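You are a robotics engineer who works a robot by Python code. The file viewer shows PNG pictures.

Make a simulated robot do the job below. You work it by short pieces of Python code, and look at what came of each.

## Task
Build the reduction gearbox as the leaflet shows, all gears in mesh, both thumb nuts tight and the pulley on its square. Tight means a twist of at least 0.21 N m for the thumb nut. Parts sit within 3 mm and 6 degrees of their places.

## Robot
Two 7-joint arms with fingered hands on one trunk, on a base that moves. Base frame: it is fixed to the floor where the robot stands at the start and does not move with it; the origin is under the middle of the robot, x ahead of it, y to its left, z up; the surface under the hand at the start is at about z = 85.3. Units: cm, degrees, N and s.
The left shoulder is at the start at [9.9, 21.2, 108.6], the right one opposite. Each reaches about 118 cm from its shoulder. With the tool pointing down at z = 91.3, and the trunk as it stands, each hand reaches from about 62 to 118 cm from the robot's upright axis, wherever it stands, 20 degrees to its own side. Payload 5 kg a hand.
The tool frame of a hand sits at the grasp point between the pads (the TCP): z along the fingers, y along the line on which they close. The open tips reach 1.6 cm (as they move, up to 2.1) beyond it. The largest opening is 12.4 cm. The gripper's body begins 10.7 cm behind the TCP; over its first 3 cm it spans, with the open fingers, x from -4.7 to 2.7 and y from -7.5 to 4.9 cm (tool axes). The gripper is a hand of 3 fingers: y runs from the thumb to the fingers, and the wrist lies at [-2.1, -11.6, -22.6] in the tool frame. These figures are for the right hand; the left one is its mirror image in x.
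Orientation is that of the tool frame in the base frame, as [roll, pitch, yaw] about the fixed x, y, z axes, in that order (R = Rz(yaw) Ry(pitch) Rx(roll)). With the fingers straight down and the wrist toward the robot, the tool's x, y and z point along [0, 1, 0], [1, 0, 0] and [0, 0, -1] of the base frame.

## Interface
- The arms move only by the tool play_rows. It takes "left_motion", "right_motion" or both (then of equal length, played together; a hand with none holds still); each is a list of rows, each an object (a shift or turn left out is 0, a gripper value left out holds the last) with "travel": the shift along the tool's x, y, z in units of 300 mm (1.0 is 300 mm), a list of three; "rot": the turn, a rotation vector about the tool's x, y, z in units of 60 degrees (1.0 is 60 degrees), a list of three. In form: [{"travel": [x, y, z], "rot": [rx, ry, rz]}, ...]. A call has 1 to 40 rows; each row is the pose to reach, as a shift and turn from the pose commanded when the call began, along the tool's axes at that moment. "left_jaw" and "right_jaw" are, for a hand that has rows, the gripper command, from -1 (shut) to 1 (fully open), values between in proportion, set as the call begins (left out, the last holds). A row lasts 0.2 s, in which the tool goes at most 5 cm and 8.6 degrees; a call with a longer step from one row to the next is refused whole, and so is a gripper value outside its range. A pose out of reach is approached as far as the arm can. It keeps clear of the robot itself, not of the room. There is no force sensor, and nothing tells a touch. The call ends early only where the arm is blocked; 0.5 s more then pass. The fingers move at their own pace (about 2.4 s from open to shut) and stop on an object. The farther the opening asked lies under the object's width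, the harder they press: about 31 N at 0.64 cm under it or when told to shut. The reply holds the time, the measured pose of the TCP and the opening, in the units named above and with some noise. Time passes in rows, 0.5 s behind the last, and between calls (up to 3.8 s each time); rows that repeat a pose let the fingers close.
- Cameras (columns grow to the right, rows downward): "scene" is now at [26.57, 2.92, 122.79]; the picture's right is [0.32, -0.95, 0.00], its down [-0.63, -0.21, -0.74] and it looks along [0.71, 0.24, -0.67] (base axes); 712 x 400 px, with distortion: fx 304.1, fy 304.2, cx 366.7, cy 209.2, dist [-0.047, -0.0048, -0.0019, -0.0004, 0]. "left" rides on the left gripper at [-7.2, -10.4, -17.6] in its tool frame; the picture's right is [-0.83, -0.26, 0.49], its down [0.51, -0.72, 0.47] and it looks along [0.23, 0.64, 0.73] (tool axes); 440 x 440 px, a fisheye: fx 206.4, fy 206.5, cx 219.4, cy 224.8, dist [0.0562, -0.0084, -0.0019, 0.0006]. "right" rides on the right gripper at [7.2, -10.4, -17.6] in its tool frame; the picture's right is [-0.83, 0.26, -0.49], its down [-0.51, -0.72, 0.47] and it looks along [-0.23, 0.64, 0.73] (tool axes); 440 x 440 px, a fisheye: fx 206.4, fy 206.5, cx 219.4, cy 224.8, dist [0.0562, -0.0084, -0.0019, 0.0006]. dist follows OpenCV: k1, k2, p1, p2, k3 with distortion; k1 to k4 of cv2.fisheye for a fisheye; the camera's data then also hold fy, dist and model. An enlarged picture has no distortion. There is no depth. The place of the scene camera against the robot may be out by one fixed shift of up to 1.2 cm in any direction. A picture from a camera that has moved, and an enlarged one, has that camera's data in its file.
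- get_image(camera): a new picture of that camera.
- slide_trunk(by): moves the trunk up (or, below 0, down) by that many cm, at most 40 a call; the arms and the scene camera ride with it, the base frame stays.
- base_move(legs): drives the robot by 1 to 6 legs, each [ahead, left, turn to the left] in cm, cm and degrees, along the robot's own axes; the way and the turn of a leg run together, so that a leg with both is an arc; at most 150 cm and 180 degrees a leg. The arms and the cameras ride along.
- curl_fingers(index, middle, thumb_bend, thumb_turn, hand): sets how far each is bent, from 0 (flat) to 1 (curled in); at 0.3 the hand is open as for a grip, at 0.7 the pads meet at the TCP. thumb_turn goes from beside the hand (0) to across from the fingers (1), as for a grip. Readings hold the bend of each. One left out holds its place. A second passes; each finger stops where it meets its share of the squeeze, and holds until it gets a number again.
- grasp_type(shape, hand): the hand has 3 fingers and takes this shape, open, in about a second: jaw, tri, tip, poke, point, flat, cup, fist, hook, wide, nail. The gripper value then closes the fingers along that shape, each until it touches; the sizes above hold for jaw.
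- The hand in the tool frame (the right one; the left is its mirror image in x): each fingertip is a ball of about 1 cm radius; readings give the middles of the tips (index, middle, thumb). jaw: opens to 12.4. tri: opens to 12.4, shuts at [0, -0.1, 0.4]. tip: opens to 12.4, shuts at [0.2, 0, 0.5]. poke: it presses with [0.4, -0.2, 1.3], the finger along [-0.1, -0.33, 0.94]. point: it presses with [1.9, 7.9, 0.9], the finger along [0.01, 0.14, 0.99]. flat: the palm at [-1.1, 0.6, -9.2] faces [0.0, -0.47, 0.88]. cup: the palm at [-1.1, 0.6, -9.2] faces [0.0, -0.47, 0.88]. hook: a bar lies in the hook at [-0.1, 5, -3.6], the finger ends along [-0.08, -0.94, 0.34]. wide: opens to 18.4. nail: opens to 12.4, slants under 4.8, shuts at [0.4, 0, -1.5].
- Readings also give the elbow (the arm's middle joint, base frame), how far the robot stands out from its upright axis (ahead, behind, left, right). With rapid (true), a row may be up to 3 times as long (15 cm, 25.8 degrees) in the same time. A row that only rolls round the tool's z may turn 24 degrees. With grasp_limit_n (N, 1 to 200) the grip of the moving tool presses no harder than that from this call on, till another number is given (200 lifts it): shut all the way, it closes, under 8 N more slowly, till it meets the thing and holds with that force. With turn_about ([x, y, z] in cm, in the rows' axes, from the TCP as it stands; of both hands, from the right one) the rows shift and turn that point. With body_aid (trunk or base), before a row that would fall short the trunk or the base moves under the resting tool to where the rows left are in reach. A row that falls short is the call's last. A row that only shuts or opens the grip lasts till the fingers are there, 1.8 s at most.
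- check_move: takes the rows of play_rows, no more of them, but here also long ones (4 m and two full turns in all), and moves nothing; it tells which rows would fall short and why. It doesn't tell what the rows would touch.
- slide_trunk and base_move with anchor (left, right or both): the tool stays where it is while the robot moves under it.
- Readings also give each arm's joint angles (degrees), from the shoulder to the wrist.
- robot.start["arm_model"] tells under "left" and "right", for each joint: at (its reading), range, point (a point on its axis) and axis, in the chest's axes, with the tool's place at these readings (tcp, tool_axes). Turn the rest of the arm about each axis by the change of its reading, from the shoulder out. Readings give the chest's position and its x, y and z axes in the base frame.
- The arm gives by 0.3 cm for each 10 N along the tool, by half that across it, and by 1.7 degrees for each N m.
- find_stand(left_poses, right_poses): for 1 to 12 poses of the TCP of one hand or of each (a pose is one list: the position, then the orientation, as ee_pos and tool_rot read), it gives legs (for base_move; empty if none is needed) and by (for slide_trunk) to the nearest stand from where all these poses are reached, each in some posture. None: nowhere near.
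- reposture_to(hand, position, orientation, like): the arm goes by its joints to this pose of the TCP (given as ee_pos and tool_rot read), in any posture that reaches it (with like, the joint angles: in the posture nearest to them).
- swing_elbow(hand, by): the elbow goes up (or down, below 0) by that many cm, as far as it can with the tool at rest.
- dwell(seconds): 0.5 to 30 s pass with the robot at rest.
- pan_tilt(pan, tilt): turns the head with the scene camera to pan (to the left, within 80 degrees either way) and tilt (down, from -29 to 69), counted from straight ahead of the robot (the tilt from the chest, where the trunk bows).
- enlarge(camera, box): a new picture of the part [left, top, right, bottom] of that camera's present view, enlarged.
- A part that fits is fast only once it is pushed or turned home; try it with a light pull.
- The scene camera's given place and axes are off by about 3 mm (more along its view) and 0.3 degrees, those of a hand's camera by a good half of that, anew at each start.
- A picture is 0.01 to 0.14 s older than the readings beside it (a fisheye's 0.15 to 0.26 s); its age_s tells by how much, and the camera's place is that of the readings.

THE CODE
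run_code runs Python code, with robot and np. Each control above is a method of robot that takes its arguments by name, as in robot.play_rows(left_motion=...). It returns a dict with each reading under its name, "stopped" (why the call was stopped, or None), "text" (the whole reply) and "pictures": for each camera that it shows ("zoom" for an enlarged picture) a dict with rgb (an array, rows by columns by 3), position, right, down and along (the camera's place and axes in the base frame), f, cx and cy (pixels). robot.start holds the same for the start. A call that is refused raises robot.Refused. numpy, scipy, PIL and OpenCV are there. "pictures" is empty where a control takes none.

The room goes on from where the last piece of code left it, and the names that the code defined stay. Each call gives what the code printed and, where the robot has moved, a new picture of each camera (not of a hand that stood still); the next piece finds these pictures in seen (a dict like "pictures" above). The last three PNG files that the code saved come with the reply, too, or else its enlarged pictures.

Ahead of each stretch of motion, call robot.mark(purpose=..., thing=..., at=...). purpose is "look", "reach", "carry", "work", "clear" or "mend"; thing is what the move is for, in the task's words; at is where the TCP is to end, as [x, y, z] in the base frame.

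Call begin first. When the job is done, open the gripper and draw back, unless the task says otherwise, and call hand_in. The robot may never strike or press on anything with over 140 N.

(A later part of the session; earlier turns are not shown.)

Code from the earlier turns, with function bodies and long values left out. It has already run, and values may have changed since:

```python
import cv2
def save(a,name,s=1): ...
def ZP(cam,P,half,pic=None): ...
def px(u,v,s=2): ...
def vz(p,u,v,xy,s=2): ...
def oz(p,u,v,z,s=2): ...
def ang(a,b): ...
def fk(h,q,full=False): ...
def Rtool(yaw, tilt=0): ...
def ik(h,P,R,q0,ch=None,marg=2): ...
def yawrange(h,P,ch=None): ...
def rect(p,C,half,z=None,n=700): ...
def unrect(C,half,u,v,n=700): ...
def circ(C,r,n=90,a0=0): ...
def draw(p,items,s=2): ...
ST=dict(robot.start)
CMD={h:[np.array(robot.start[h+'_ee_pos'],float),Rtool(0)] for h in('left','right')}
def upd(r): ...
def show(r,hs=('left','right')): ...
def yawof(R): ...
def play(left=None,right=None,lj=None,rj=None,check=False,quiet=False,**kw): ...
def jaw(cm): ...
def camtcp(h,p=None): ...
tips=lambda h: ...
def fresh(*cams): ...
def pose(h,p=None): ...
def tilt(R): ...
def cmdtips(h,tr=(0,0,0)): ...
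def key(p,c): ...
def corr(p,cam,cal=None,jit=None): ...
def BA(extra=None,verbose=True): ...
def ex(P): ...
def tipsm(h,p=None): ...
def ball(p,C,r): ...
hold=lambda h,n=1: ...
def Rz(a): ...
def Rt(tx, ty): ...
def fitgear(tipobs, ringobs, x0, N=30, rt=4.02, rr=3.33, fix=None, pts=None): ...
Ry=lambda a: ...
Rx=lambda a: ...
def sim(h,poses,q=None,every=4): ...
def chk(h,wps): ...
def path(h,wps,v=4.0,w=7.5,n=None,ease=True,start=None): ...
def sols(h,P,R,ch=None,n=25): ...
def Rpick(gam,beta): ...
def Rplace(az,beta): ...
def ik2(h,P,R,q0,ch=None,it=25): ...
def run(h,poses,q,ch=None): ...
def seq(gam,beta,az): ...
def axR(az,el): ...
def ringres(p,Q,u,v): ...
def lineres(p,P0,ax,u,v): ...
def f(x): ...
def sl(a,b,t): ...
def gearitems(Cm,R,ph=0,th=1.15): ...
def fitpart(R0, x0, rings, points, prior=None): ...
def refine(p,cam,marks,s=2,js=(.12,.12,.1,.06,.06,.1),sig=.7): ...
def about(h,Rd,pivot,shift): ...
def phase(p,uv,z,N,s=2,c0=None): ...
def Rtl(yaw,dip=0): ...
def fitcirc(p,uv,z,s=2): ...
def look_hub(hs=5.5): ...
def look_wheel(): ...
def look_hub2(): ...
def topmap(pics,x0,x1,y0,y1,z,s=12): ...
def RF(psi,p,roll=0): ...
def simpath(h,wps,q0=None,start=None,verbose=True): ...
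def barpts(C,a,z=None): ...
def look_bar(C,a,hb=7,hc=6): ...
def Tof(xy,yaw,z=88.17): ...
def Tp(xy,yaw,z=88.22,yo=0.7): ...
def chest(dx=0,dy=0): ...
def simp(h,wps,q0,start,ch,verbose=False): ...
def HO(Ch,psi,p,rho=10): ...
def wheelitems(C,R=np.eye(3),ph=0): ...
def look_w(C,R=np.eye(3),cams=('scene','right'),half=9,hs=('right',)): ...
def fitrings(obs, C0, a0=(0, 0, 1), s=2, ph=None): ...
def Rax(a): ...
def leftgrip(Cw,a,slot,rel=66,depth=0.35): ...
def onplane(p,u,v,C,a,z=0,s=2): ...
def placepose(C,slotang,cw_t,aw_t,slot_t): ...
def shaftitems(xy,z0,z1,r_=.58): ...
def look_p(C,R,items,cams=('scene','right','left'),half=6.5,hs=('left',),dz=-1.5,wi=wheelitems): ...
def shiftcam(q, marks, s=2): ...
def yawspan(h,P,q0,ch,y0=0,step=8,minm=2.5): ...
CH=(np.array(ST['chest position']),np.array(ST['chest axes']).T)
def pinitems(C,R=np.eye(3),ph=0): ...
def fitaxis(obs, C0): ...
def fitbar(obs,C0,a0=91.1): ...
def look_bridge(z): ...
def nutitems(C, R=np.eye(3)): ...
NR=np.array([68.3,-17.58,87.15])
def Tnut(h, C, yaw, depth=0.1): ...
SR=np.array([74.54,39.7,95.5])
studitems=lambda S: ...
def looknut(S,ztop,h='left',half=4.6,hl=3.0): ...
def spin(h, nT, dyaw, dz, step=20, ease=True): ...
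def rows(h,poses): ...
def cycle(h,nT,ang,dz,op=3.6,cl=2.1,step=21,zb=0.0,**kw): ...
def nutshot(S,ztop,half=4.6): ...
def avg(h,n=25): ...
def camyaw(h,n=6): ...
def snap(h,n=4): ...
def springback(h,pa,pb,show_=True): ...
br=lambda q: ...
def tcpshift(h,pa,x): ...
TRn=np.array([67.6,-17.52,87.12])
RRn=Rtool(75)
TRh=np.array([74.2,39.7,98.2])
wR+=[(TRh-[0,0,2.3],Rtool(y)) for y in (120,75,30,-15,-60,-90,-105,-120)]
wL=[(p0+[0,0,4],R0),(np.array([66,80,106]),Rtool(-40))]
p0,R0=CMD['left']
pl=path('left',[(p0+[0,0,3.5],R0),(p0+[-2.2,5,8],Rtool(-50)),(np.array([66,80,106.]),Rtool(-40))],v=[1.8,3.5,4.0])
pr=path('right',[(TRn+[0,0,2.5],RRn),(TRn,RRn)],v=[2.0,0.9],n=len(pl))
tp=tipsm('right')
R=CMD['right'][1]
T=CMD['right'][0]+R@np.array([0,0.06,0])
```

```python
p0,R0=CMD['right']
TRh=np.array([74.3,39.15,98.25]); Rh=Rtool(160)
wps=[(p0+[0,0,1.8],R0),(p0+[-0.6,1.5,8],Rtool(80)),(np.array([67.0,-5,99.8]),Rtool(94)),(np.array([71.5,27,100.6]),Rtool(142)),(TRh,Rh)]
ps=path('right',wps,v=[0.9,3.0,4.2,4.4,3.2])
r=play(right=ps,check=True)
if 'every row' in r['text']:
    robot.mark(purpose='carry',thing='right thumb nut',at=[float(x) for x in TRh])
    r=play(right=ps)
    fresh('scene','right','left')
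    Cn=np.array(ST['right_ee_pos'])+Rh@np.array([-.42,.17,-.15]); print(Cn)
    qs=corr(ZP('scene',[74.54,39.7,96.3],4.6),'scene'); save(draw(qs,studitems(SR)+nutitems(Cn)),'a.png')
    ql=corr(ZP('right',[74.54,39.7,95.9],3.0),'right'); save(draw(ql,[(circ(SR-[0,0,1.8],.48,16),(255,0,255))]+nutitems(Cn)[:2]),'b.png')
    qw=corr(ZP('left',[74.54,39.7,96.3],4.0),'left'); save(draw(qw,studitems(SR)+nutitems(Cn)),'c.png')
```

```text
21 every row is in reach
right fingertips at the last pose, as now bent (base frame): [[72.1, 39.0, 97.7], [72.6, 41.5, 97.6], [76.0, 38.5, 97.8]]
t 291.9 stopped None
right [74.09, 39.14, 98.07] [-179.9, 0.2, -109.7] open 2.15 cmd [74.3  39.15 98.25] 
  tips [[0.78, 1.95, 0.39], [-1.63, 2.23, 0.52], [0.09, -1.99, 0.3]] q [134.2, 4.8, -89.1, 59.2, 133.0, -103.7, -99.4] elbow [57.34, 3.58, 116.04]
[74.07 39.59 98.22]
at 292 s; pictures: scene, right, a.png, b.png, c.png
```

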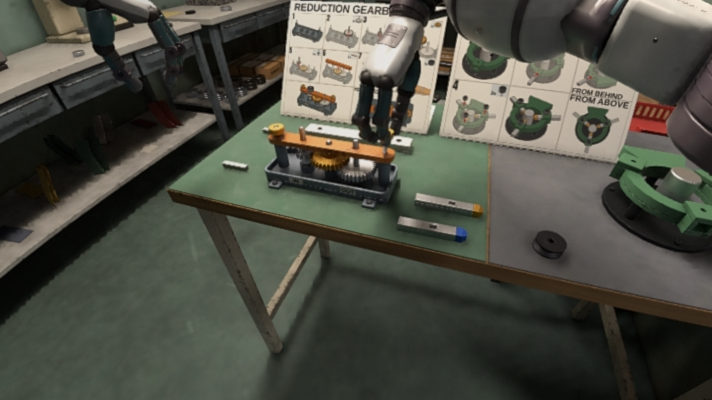

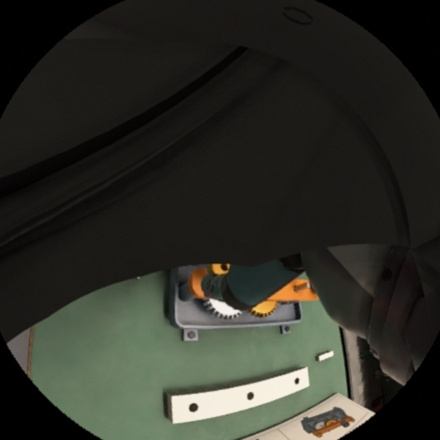

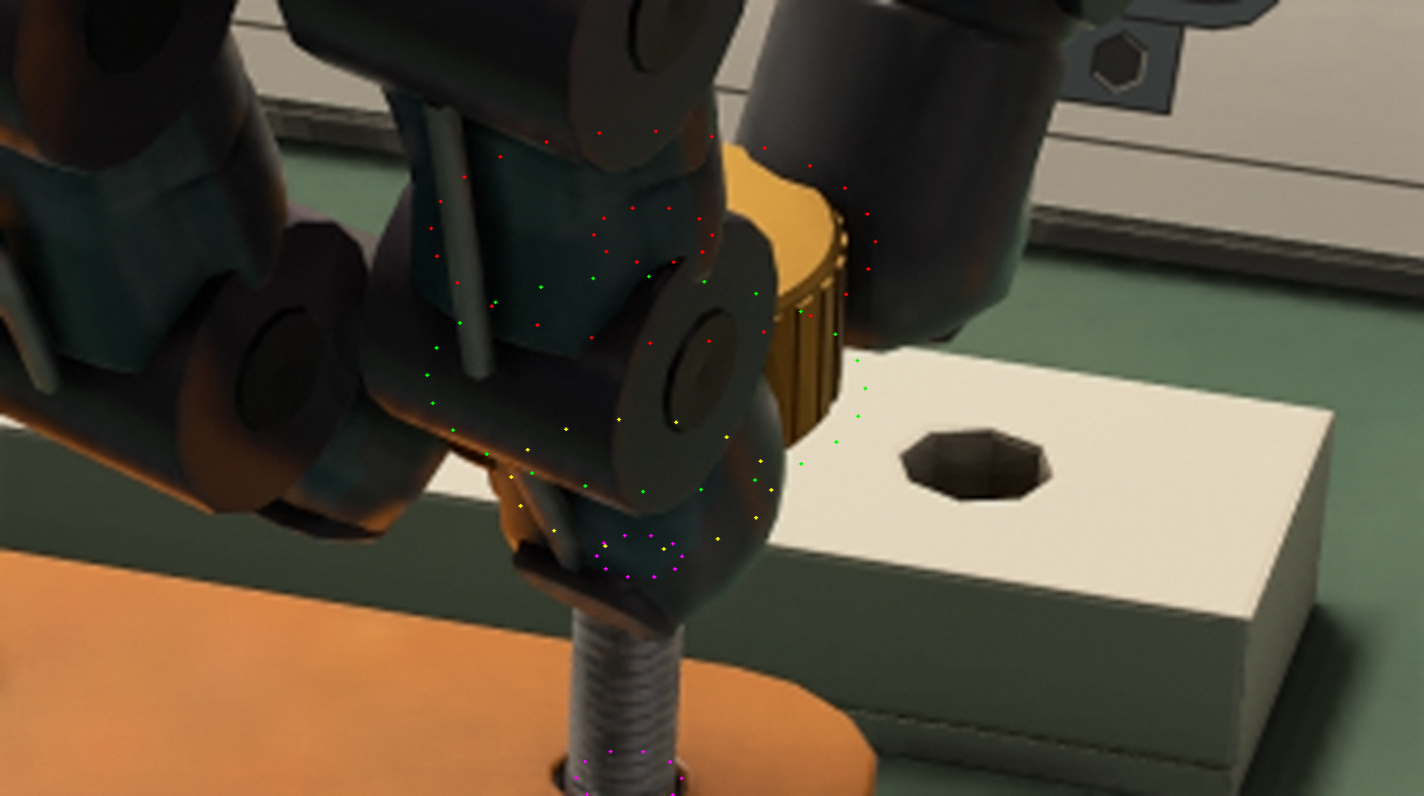

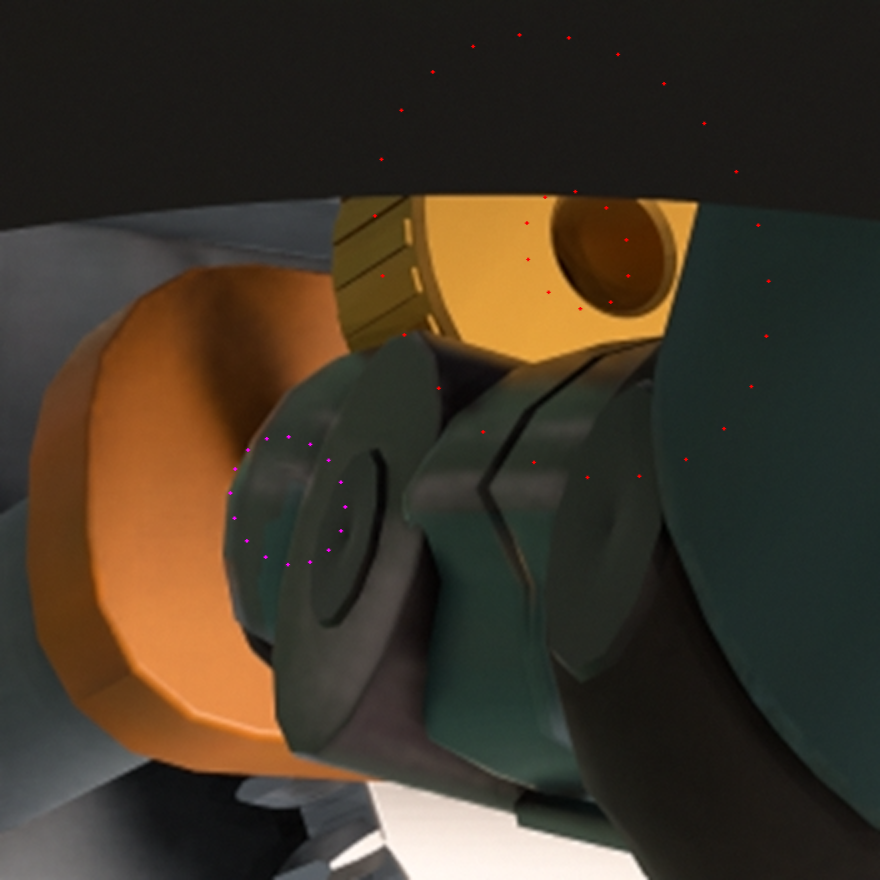

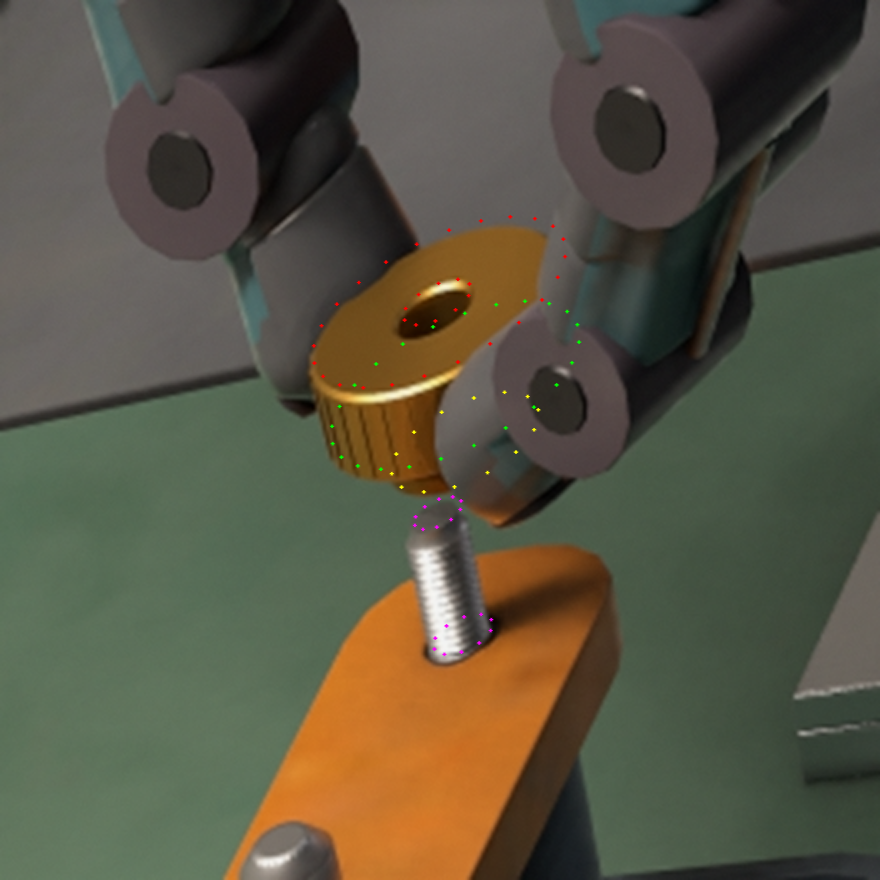

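```python
qs2=shiftcam(qs,{tuple(SR-[0,0,1.8]):(622,775)})
qw2=shiftcam(qw,{'studR':(438,518),tuple(SR-[0,0,1.8]):(459,640)})
obs=[(qs2,0,1.43,[(735,146),(825,205),(836,240),(815,272),(782,293)]),(qs2,-1.1,1.5,[(842,385),(825,418),(795,442)]),(qs2,-1.88,.9,[(500,505),(510,540)]),
     (qw2,0,.5,[(398,328),(412,300),(445,281),(468,283),(470,302),(440,328),(412,338)]),
     (qw2,0,1.43,[(316,365),(335,315),(440,243),(500,227),(540,233),(345,392),(400,386),(445,368)]),
     (qw2,-1.88,.9,[(398,486),(420,493),(445,490)])]
Cm,am=fitrings(obs,Cn); print('bottom',Cm-1.88*am)
```

```text
turn [ 0.02 -0.05 -0.  ] [0. 0.]
turn [-0.05 -0.04  0.06] [-1.   0.1  1.  -0.1]
C [74.03 39.72 98.29] axis [0.04 0.01 1.  ] tilt 2.3 rms 0.047
bottom [73.96 39.7  96.41]
at 292 s; pictures: none, as the robot has not moved
```

```python
nR=np.array([-0.47,0.2,0])
p0,R0=CMD['right']; piv=p0+R0@nR
R1=Rtool(135); T1=piv+[0.48,0,-0.5]-R1@nR
robot.mark(purpose='carry',thing='right thumb nut onto its stud',at=[float(x) for x in T1])
r=play(right=path('right',[(T1,R1)]))
fresh('scene','right','left')
Cn=np.array([74.54,39.7,97.8])
def look3(S,Cn):
    qs=corr(ZP('scene',[S[0],S[1],Cn[2]-1.6],4.6),'scene'); save(draw(qs,studitems(S)+nutitems(Cn)),'a.png')
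    ql=corr(ZP('right',[S[0],S[1],Cn[2]-1.2],3.0),'right'); save(draw(ql,[(circ(S-[0,0,1.8],.48,16),(255,0,255))]+nutitems(Cn)[:2]),'b.png')
    qw=corr(ZP('left',[S[0],S[1],Cn[2]-1.6],3.3),'left'); save(draw(qw,studitems(S)+nutitems(Cn)),'c.png')
    return qs,ql,qw
qs,ql,qw=look3(SR,Cn)
```

```text
t 293.5 stopped None
right [74.29, 39.14, 97.67] [-180.0, -0.1, -134.4] open 2.25 cmd [74.56 39.19 97.75] 
  tips [[0.72, 1.92, 0.58], [-1.63, 2.23, 0.52], [0.0, -1.99, 0.29]] q [134.5, 11.3, -90.4, 67.7, 133.7, -87.2, -78.6] elbow [57.08, -2.05, 116.1]
at 294 s; pictures: scene, right, a.png, b.png, c.png
```

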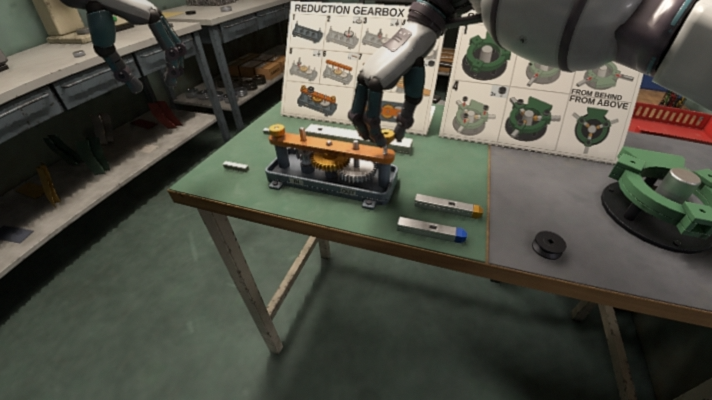

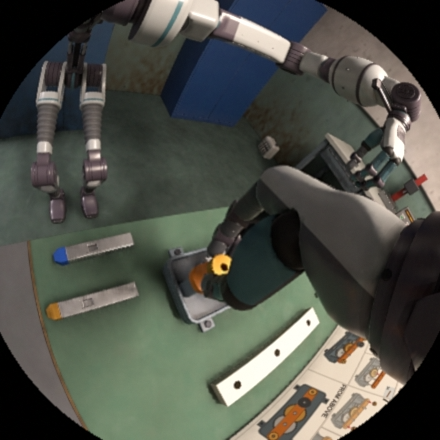

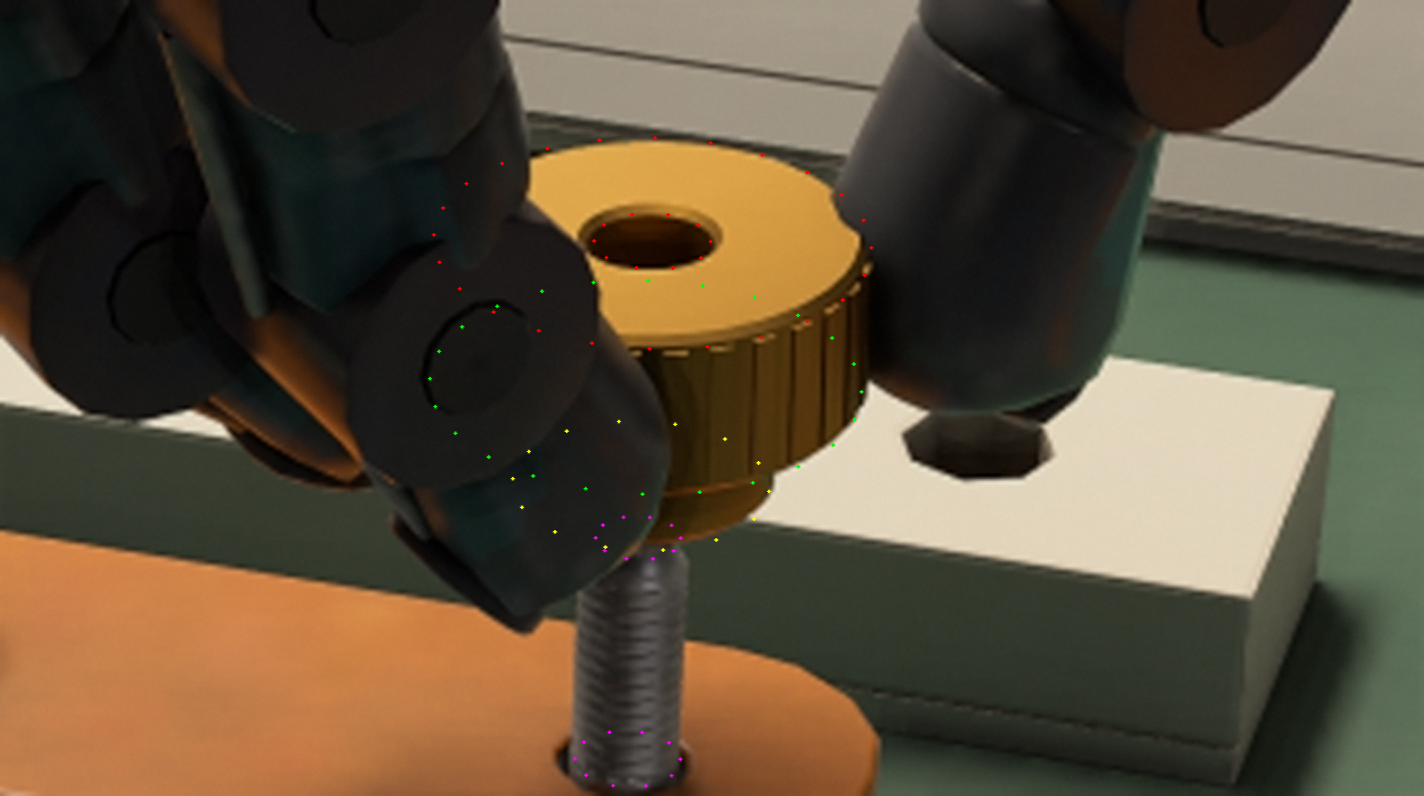

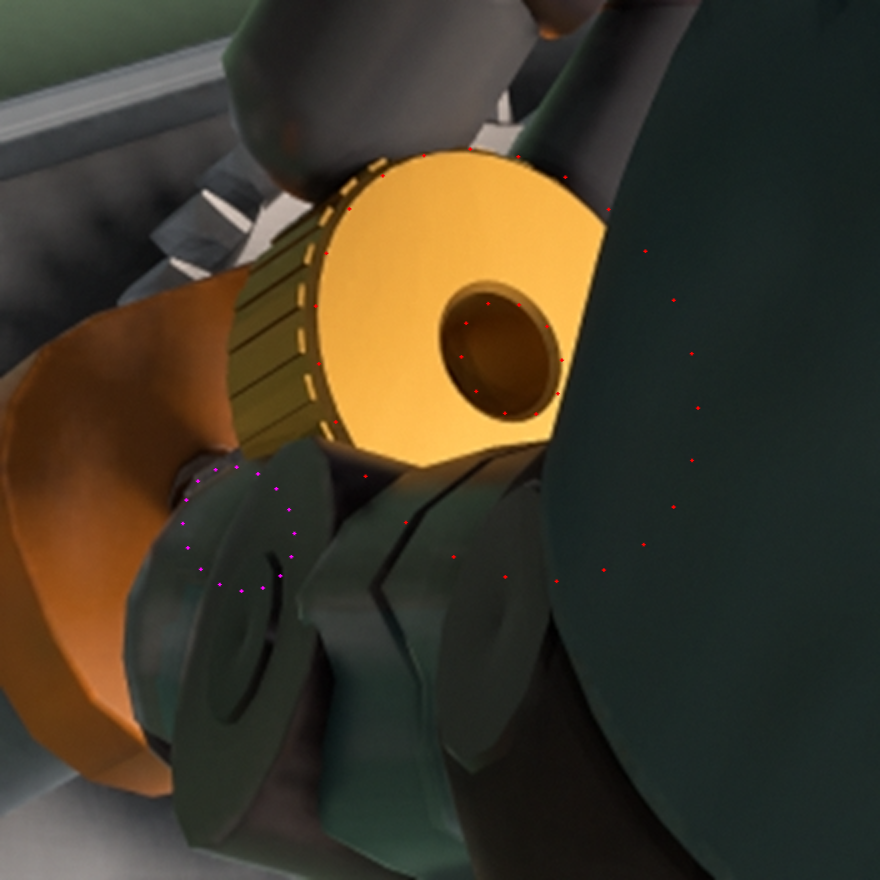

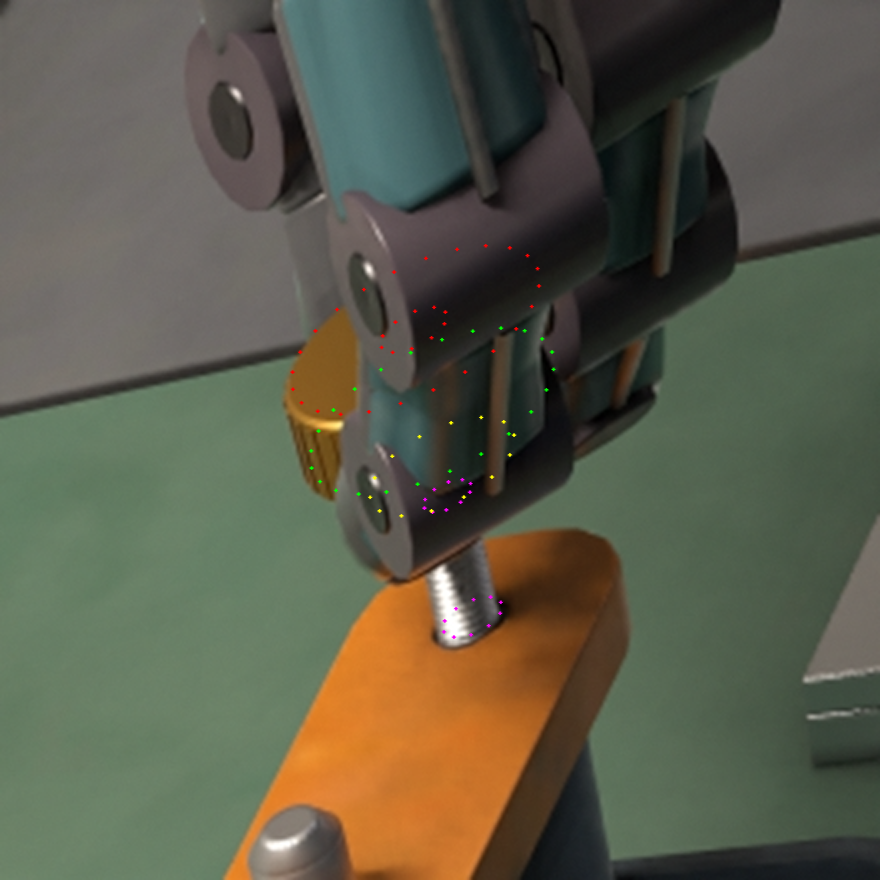

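```python
p0,R0=CMD['right']
d=np.array([-0.02,0.03,0])
r=play(right=[(p0+d+[0,0,-z],R0) for z in (.3,.65,1.05,1.4,1.65,1.78)])
fresh('scene','right','left')
qs,ql,qw=look3(SR,np.array([74.54,39.7,96.1]))
```

```text
t 295.2 stopped None
right [74.28, 39.34, 95.97] [179.9, -0.1, -134.4] open 2.35 cmd [74.54 39.22 95.97] 
  tips [[0.84, 1.78, 0.41], [-1.55, 2.11, 0.35], [0.06, -2.01, 0.22]] q [133.2, 11.5, -90.4, 68.3, 132.6, -86.3, -78.7] elbow [56.98, -1.8, 115.18]
at 295 s; pictures: scene, right, a.png, b.png, c.png
```

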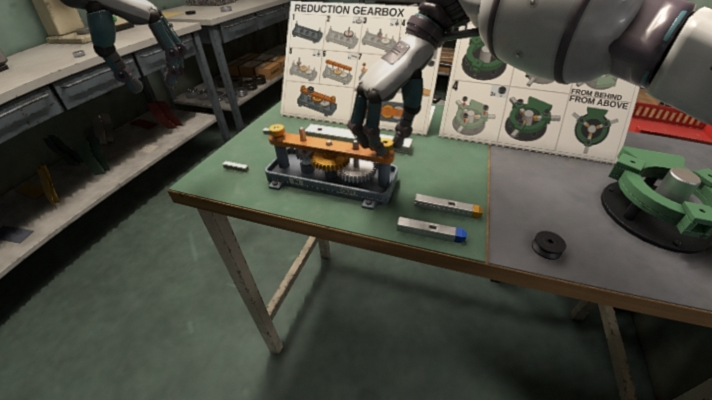

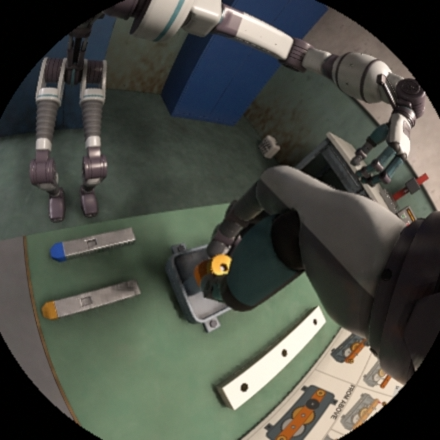

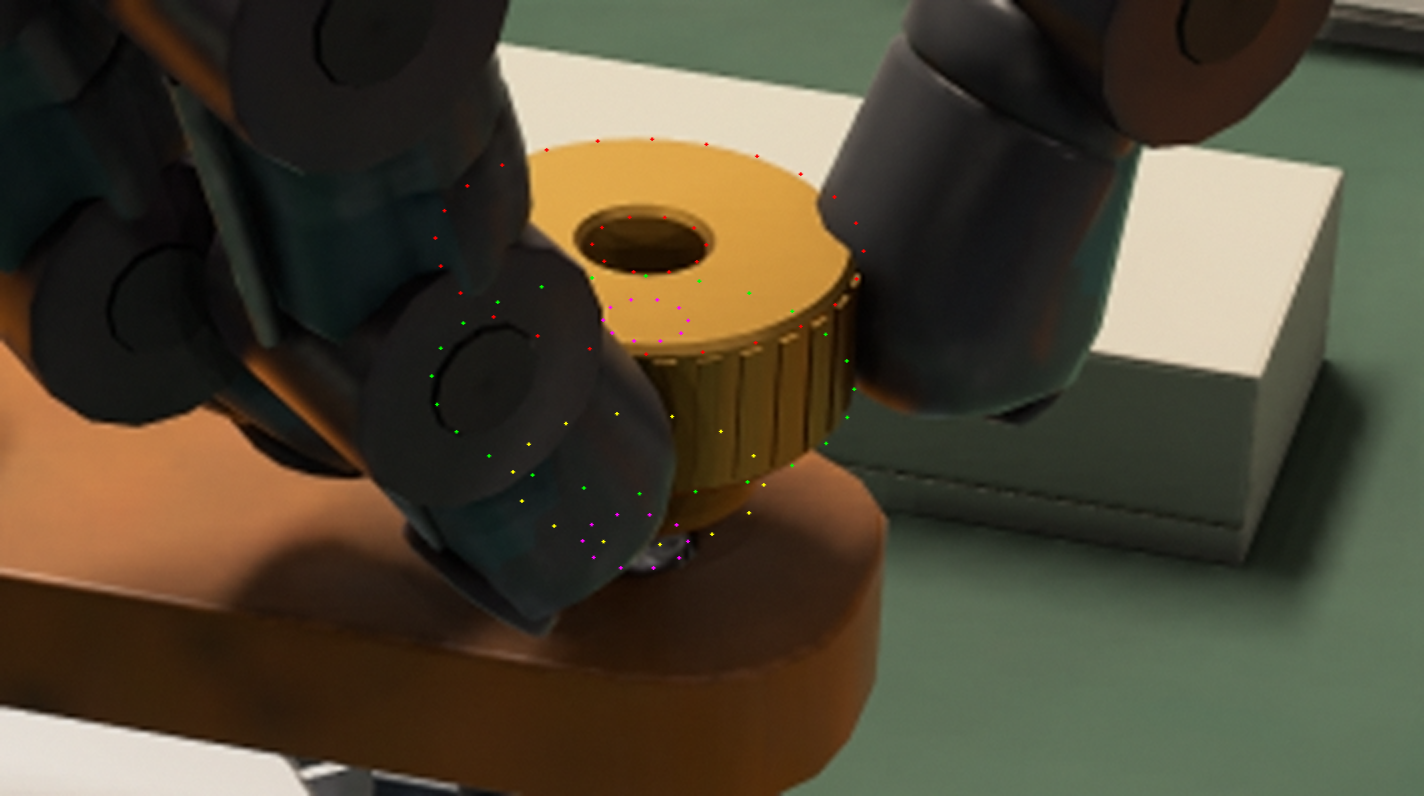

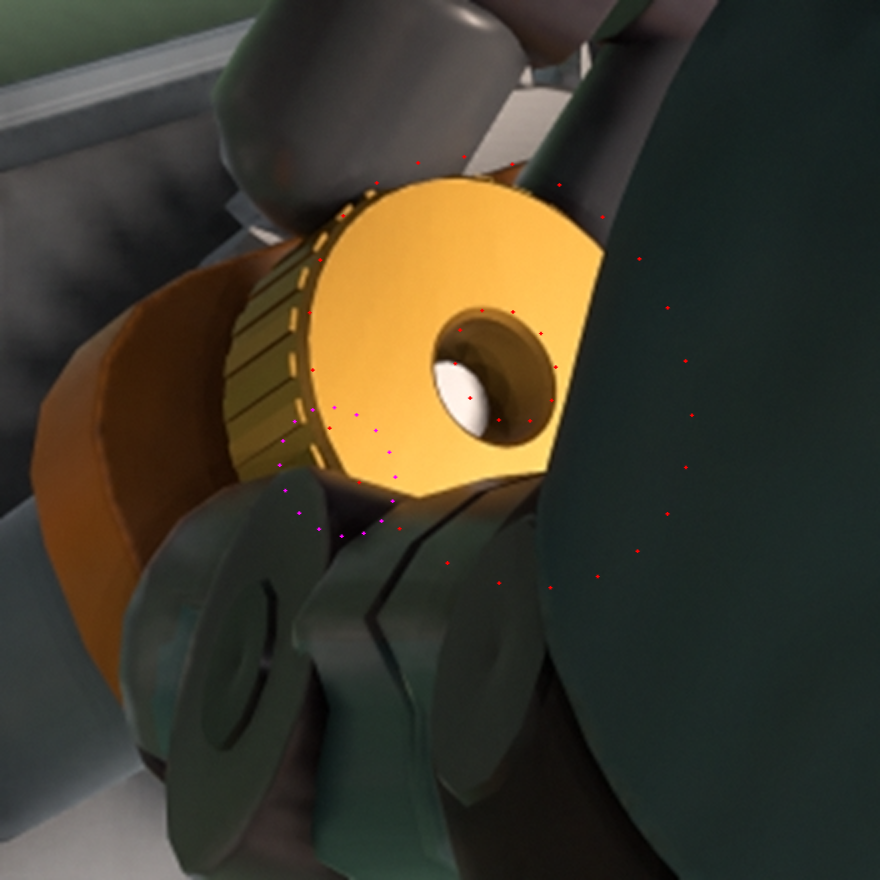

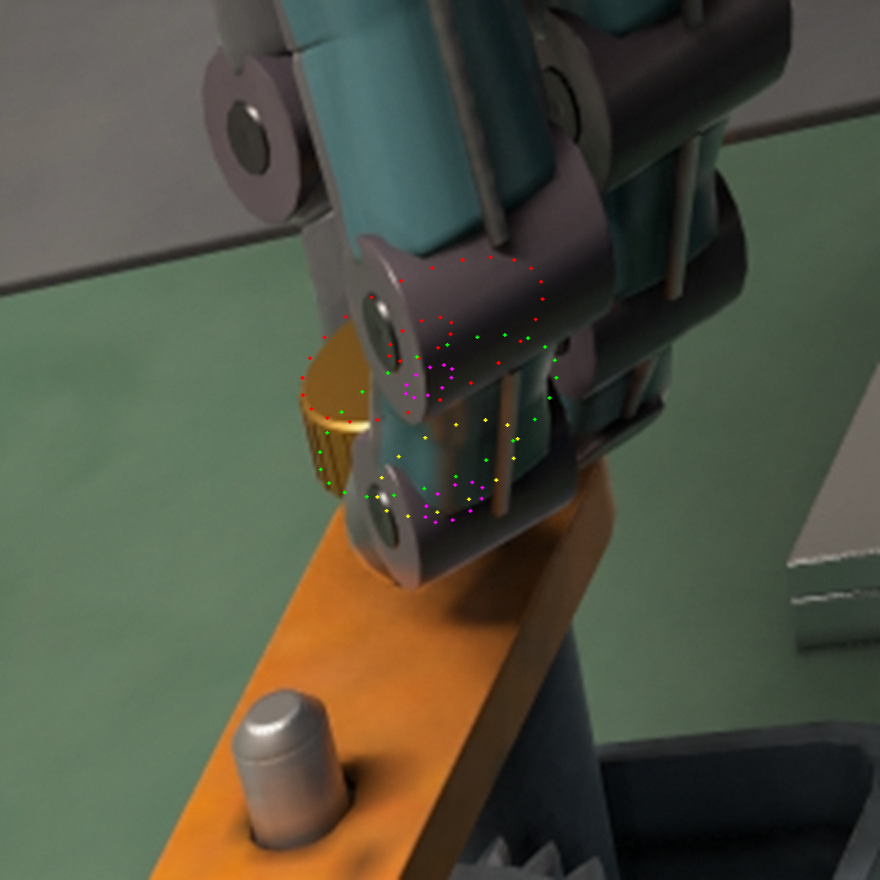

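```python
nR=np.array([-0.45,0.08,0])
ps=spin('right',nR,-225,-.08,step=16)
r=play(right=ps,check=True)
if 'every row' in r['text']:
    robot.mark(purpose='work',thing='right thumb nut',at=[float(x) for x in ps[-1][0]])
    r=play(right=ps)
    fresh('scene','right','left')
    qs,ql,qw=look3(SR,np.array([74.54,39.7,96.04]))
```

```text
15 every row is in reach
right fingertips at the last pose, as now bent (base frame): [[76.0, 38.0, 95.4], [73.5, 37.6, 95.4], [75.2, 41.7, 95.5]]
t 298.8 stopped None
right [75.04, 39.69, 95.89] [-179.9, -0.3, 0.1] open 2.13 cmd [75.25 39.67 95.89] 
  tips [[0.81, 1.92, 0.46], [-1.65, 2.13, 0.5], [-0.19, -2.12, 0.48]] q [145.9, -4.7, -106.2, 70.4, 101.5, -115.4, 158.2] elbow [54.87, 11.16, 123.75]
at 299 s; pictures: scene, right, a.png, b.png, c.png
```

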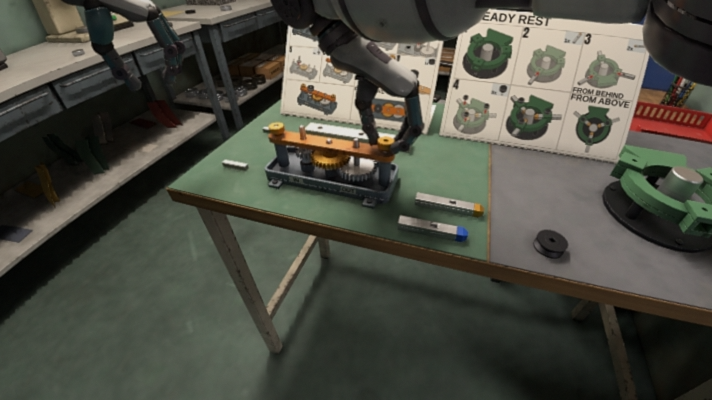

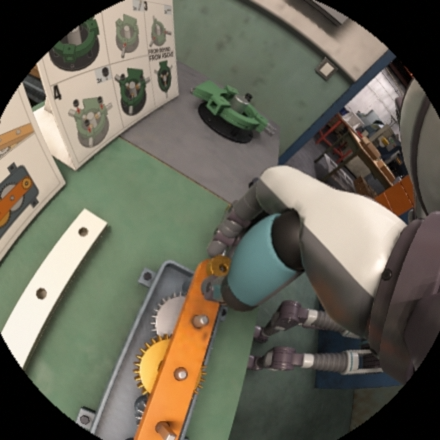

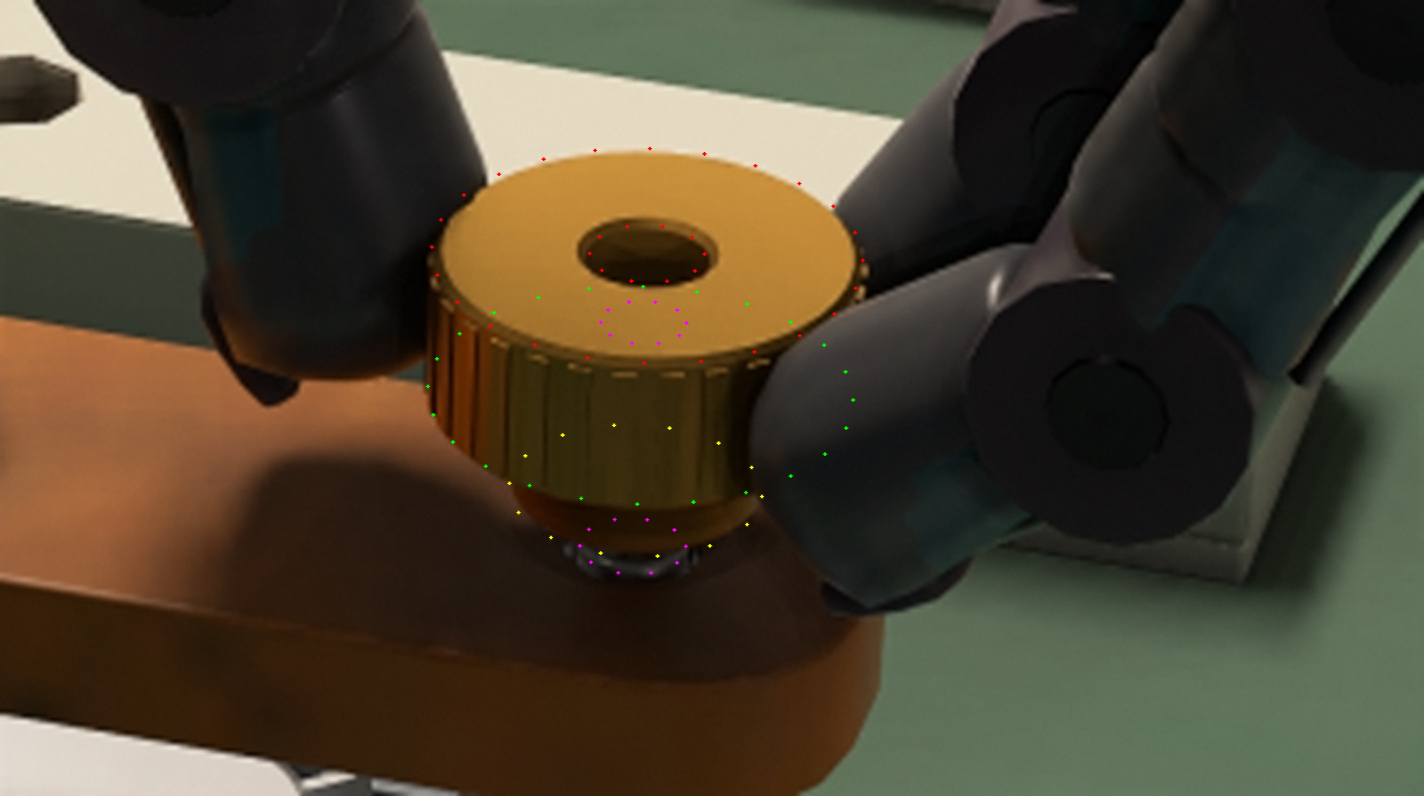

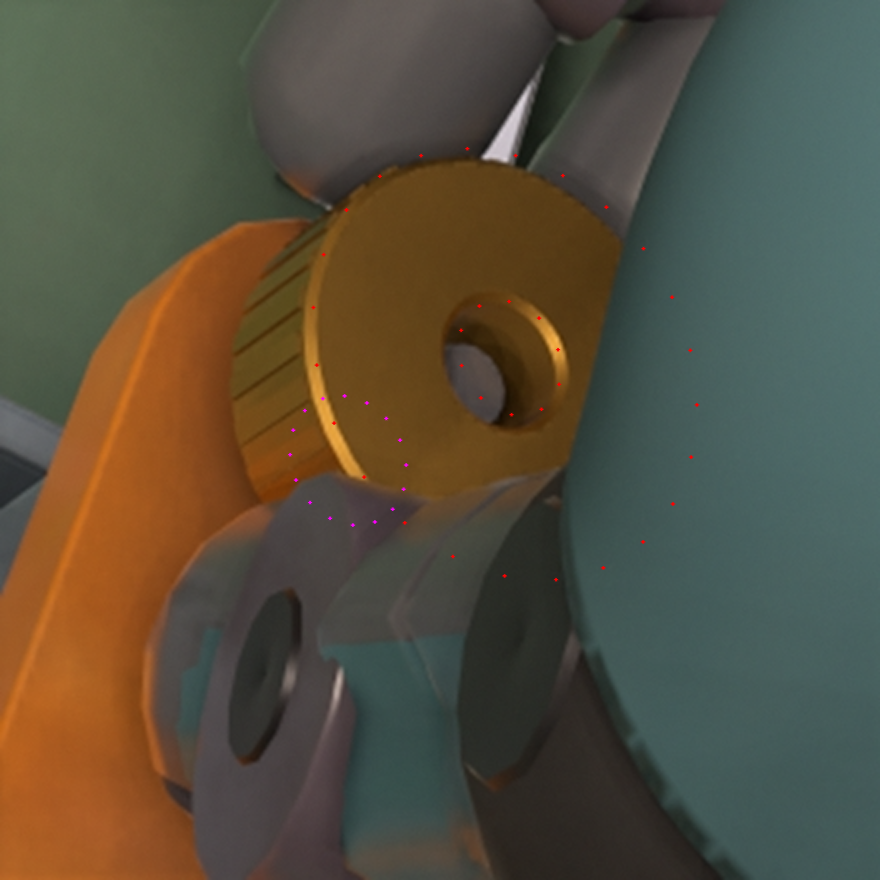

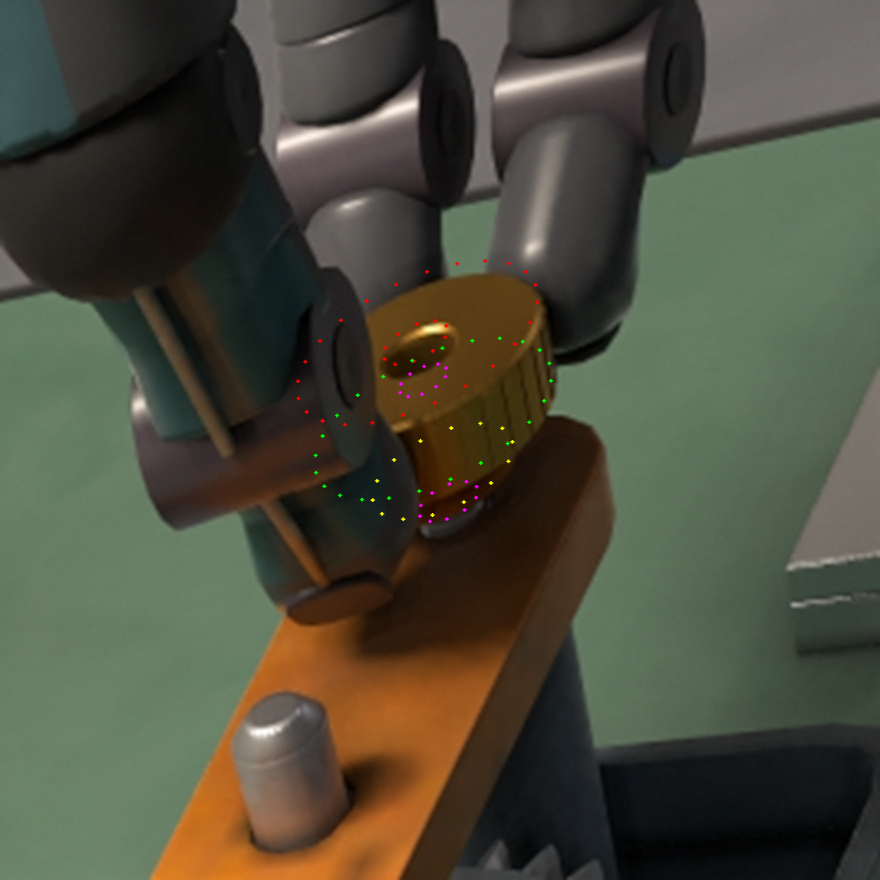

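```python
def cycle2(h,nT,back,fwd,dz,zb=0.0,op=3.5,cl=2.1,step=21,**kw):
    r=play(**{h:hold(h,1)+spin(h,nT,back,zb,step=22.5),h[0]+'j':jaw(op)},quiet=True)
    if r['stopped']: return r
    r=play(**{h:hold(h,2)+spin(h,nT,-fwd,dz,step=step),h[0]+'j':jaw(cl)},quiet=True,**kw)
    print('t',r['time'],r[h+'_ee_pos'],r[h+'_tool_rot'],'open',r[h+'_opening'],'cmd',np.round(CMD[h][0],2),r[h+'_fingertips'],'q',r[h+'_joint angles'])
    return r
robot.mark(purpose='work',thing='right thumb nut',at=[75.25,39.7,95.7])
ims=[]; zt=96.04
for k in range(5):
    r=cycle2('right',nR,225 if k==0 else 215,215,-.075,zb=.035)
    zt-=.0747
    q,im=nutshot(SR,zt); ims.append(im[80:680,150:1224])
    if r['stopped']: break
big=np.vstack([np.hstack(ims[:2]),np.hstack(ims[2:4])]) if len(ims)>=4 else ims[0]
save(cv2.resize(big,None,fx=.66,fy=.66,interpolation=cv2.INTER_AREA),'a.png'); save(im,'b.png')
print(zt)
```

```text
t 306.9 [75.05, 39.78, 95.83] [179.8, -0.2, 10.2] open 2.27 cmd [75.23 39.75 95.85] [[0.73, 1.95, 0.43], [-1.52, 2.12, 0.53], [-0.08, -2.29, 0.3]] q [144.7, -2.8, -103.2, 74.8, 94.4, -115.0, 150.8]
t 314.9 [75.08, 39.98, 95.86] [-179.7, -0.8, 10.7] open 2.27 cmd [75.23 39.75 95.81] [[0.74, 2.0, 0.38], [-1.51, 2.11, 0.55], [-0.1, -2.07, 0.44]] q [144.1, -2.5, -102.9, 75.2, 93.6, -114.5, 151.0]
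t 323.1 [75.22, 40.05, 95.8] [-180.0, -0.3, 10.4] open 2.14 cmd [75.23 39.75 95.77] [[0.75, 1.78, 0.47], [-1.56, 2.16, 0.51], [0.09, -2.11, 0.42]] q [144.4, -2.7, -103.0, 75.0, 94.0, -114.8, 150.8]
t 331.1 [75.06, 39.82, 95.68] [-180.0, -0.6, 10.1] open 2.12 cmd [75.23 39.75 95.73] [[0.89, 1.75, 0.38], [-1.46, 1.99, 0.49], [-0.02, -2.35, 0.34]] q [144.0, -2.6, -103.1, 75.2, 93.7, -114.7, 151.4]
t 339.1 [75.17, 39.94, 95.63] [-179.8, -0.2, 10.3] open 2.32 cmd [75.23 39.75 95.69] [[0.77, 1.68, 0.35], [-1.45, 2.16, 0.41], [0.07, -2.12, 0.31]] q [143.9, -2.7, -102.5, 74.6, 93.6, -115.2, 150.9]
95.66649999999997
at 339 s; pictures: scene, right, a.png, b.png
```

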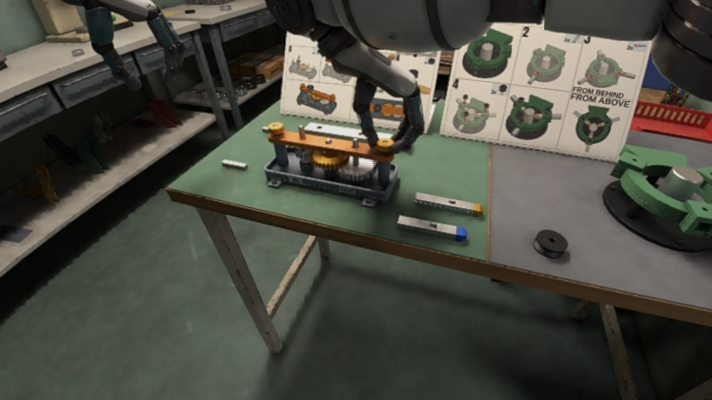

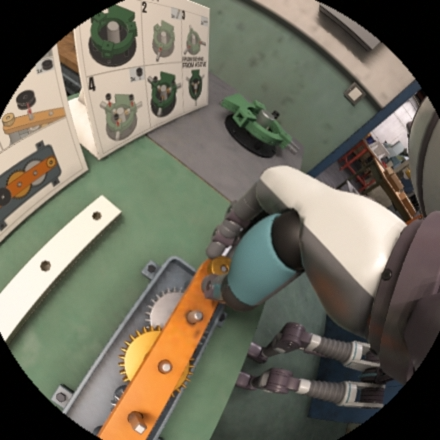

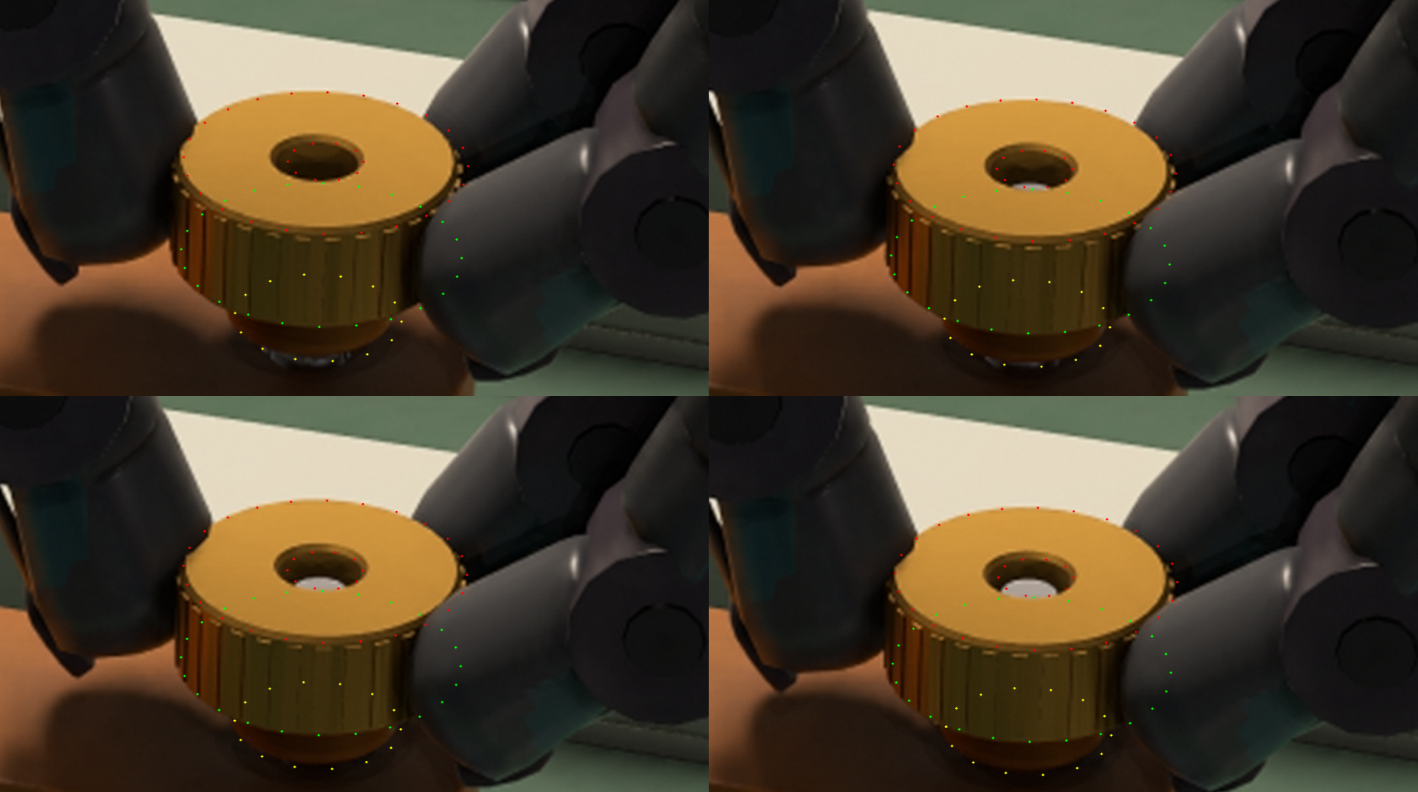

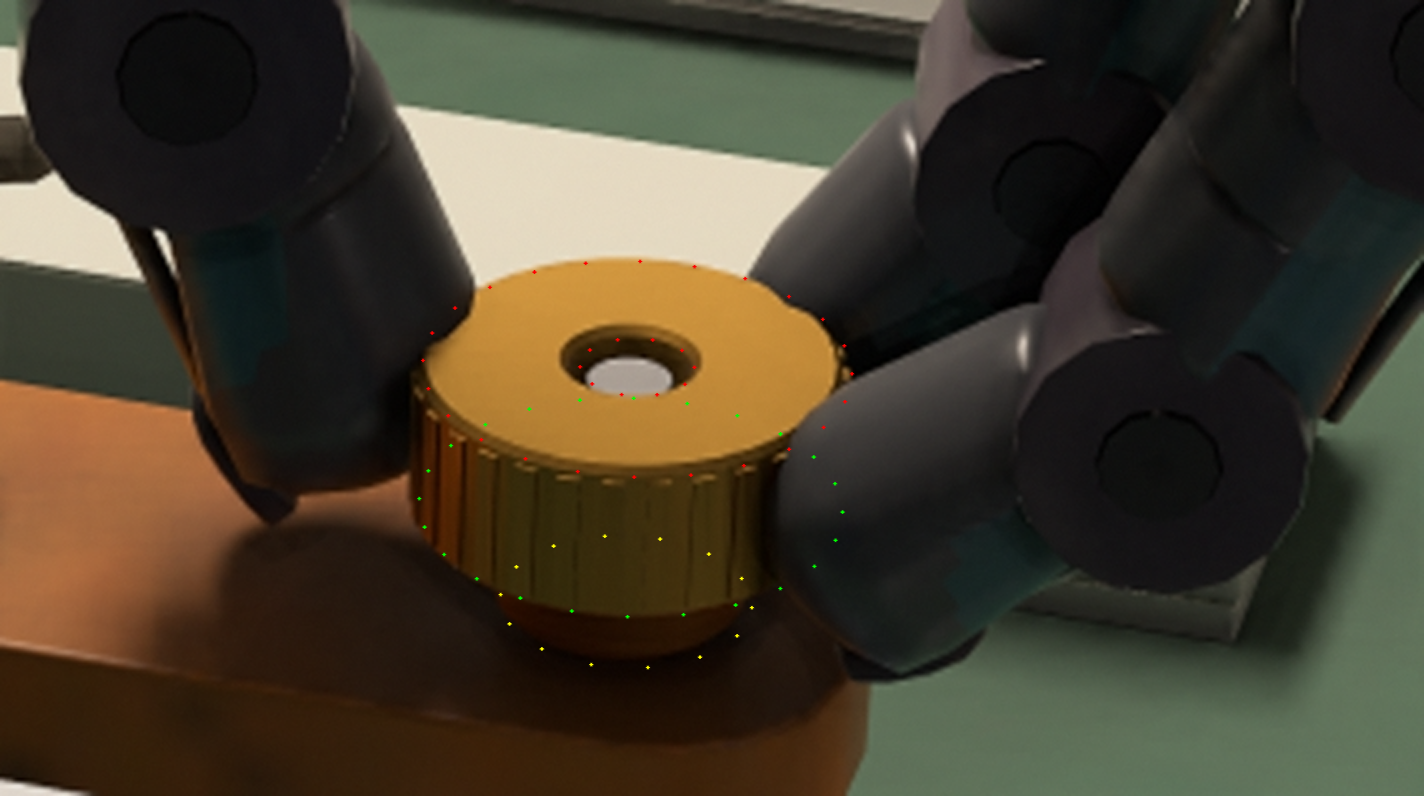

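```python
r=cycle2('right',nR,215,215,-.075,zb=.06)
q,im=nutshot(SR,95.62); save(im,'b.png')
q=ZP('scene',[74.54,39.7,95.0],3.2); save(br(q),'a.png',2)
```

```text
t 347.3 [75.1, 39.79, 95.61] [-179.9, 0.1, 10.0] open 2.1 cmd [75.23 39.75 95.67] [[0.76, 1.76, 0.43], [-1.64, 1.96, 0.4], [-0.14, -2.28, 0.34]] q [144.3, -2.6, -102.6, 74.9, 94.2, -115.3, 151.1]
at 347 s; pictures: scene, b.png, a.png
```

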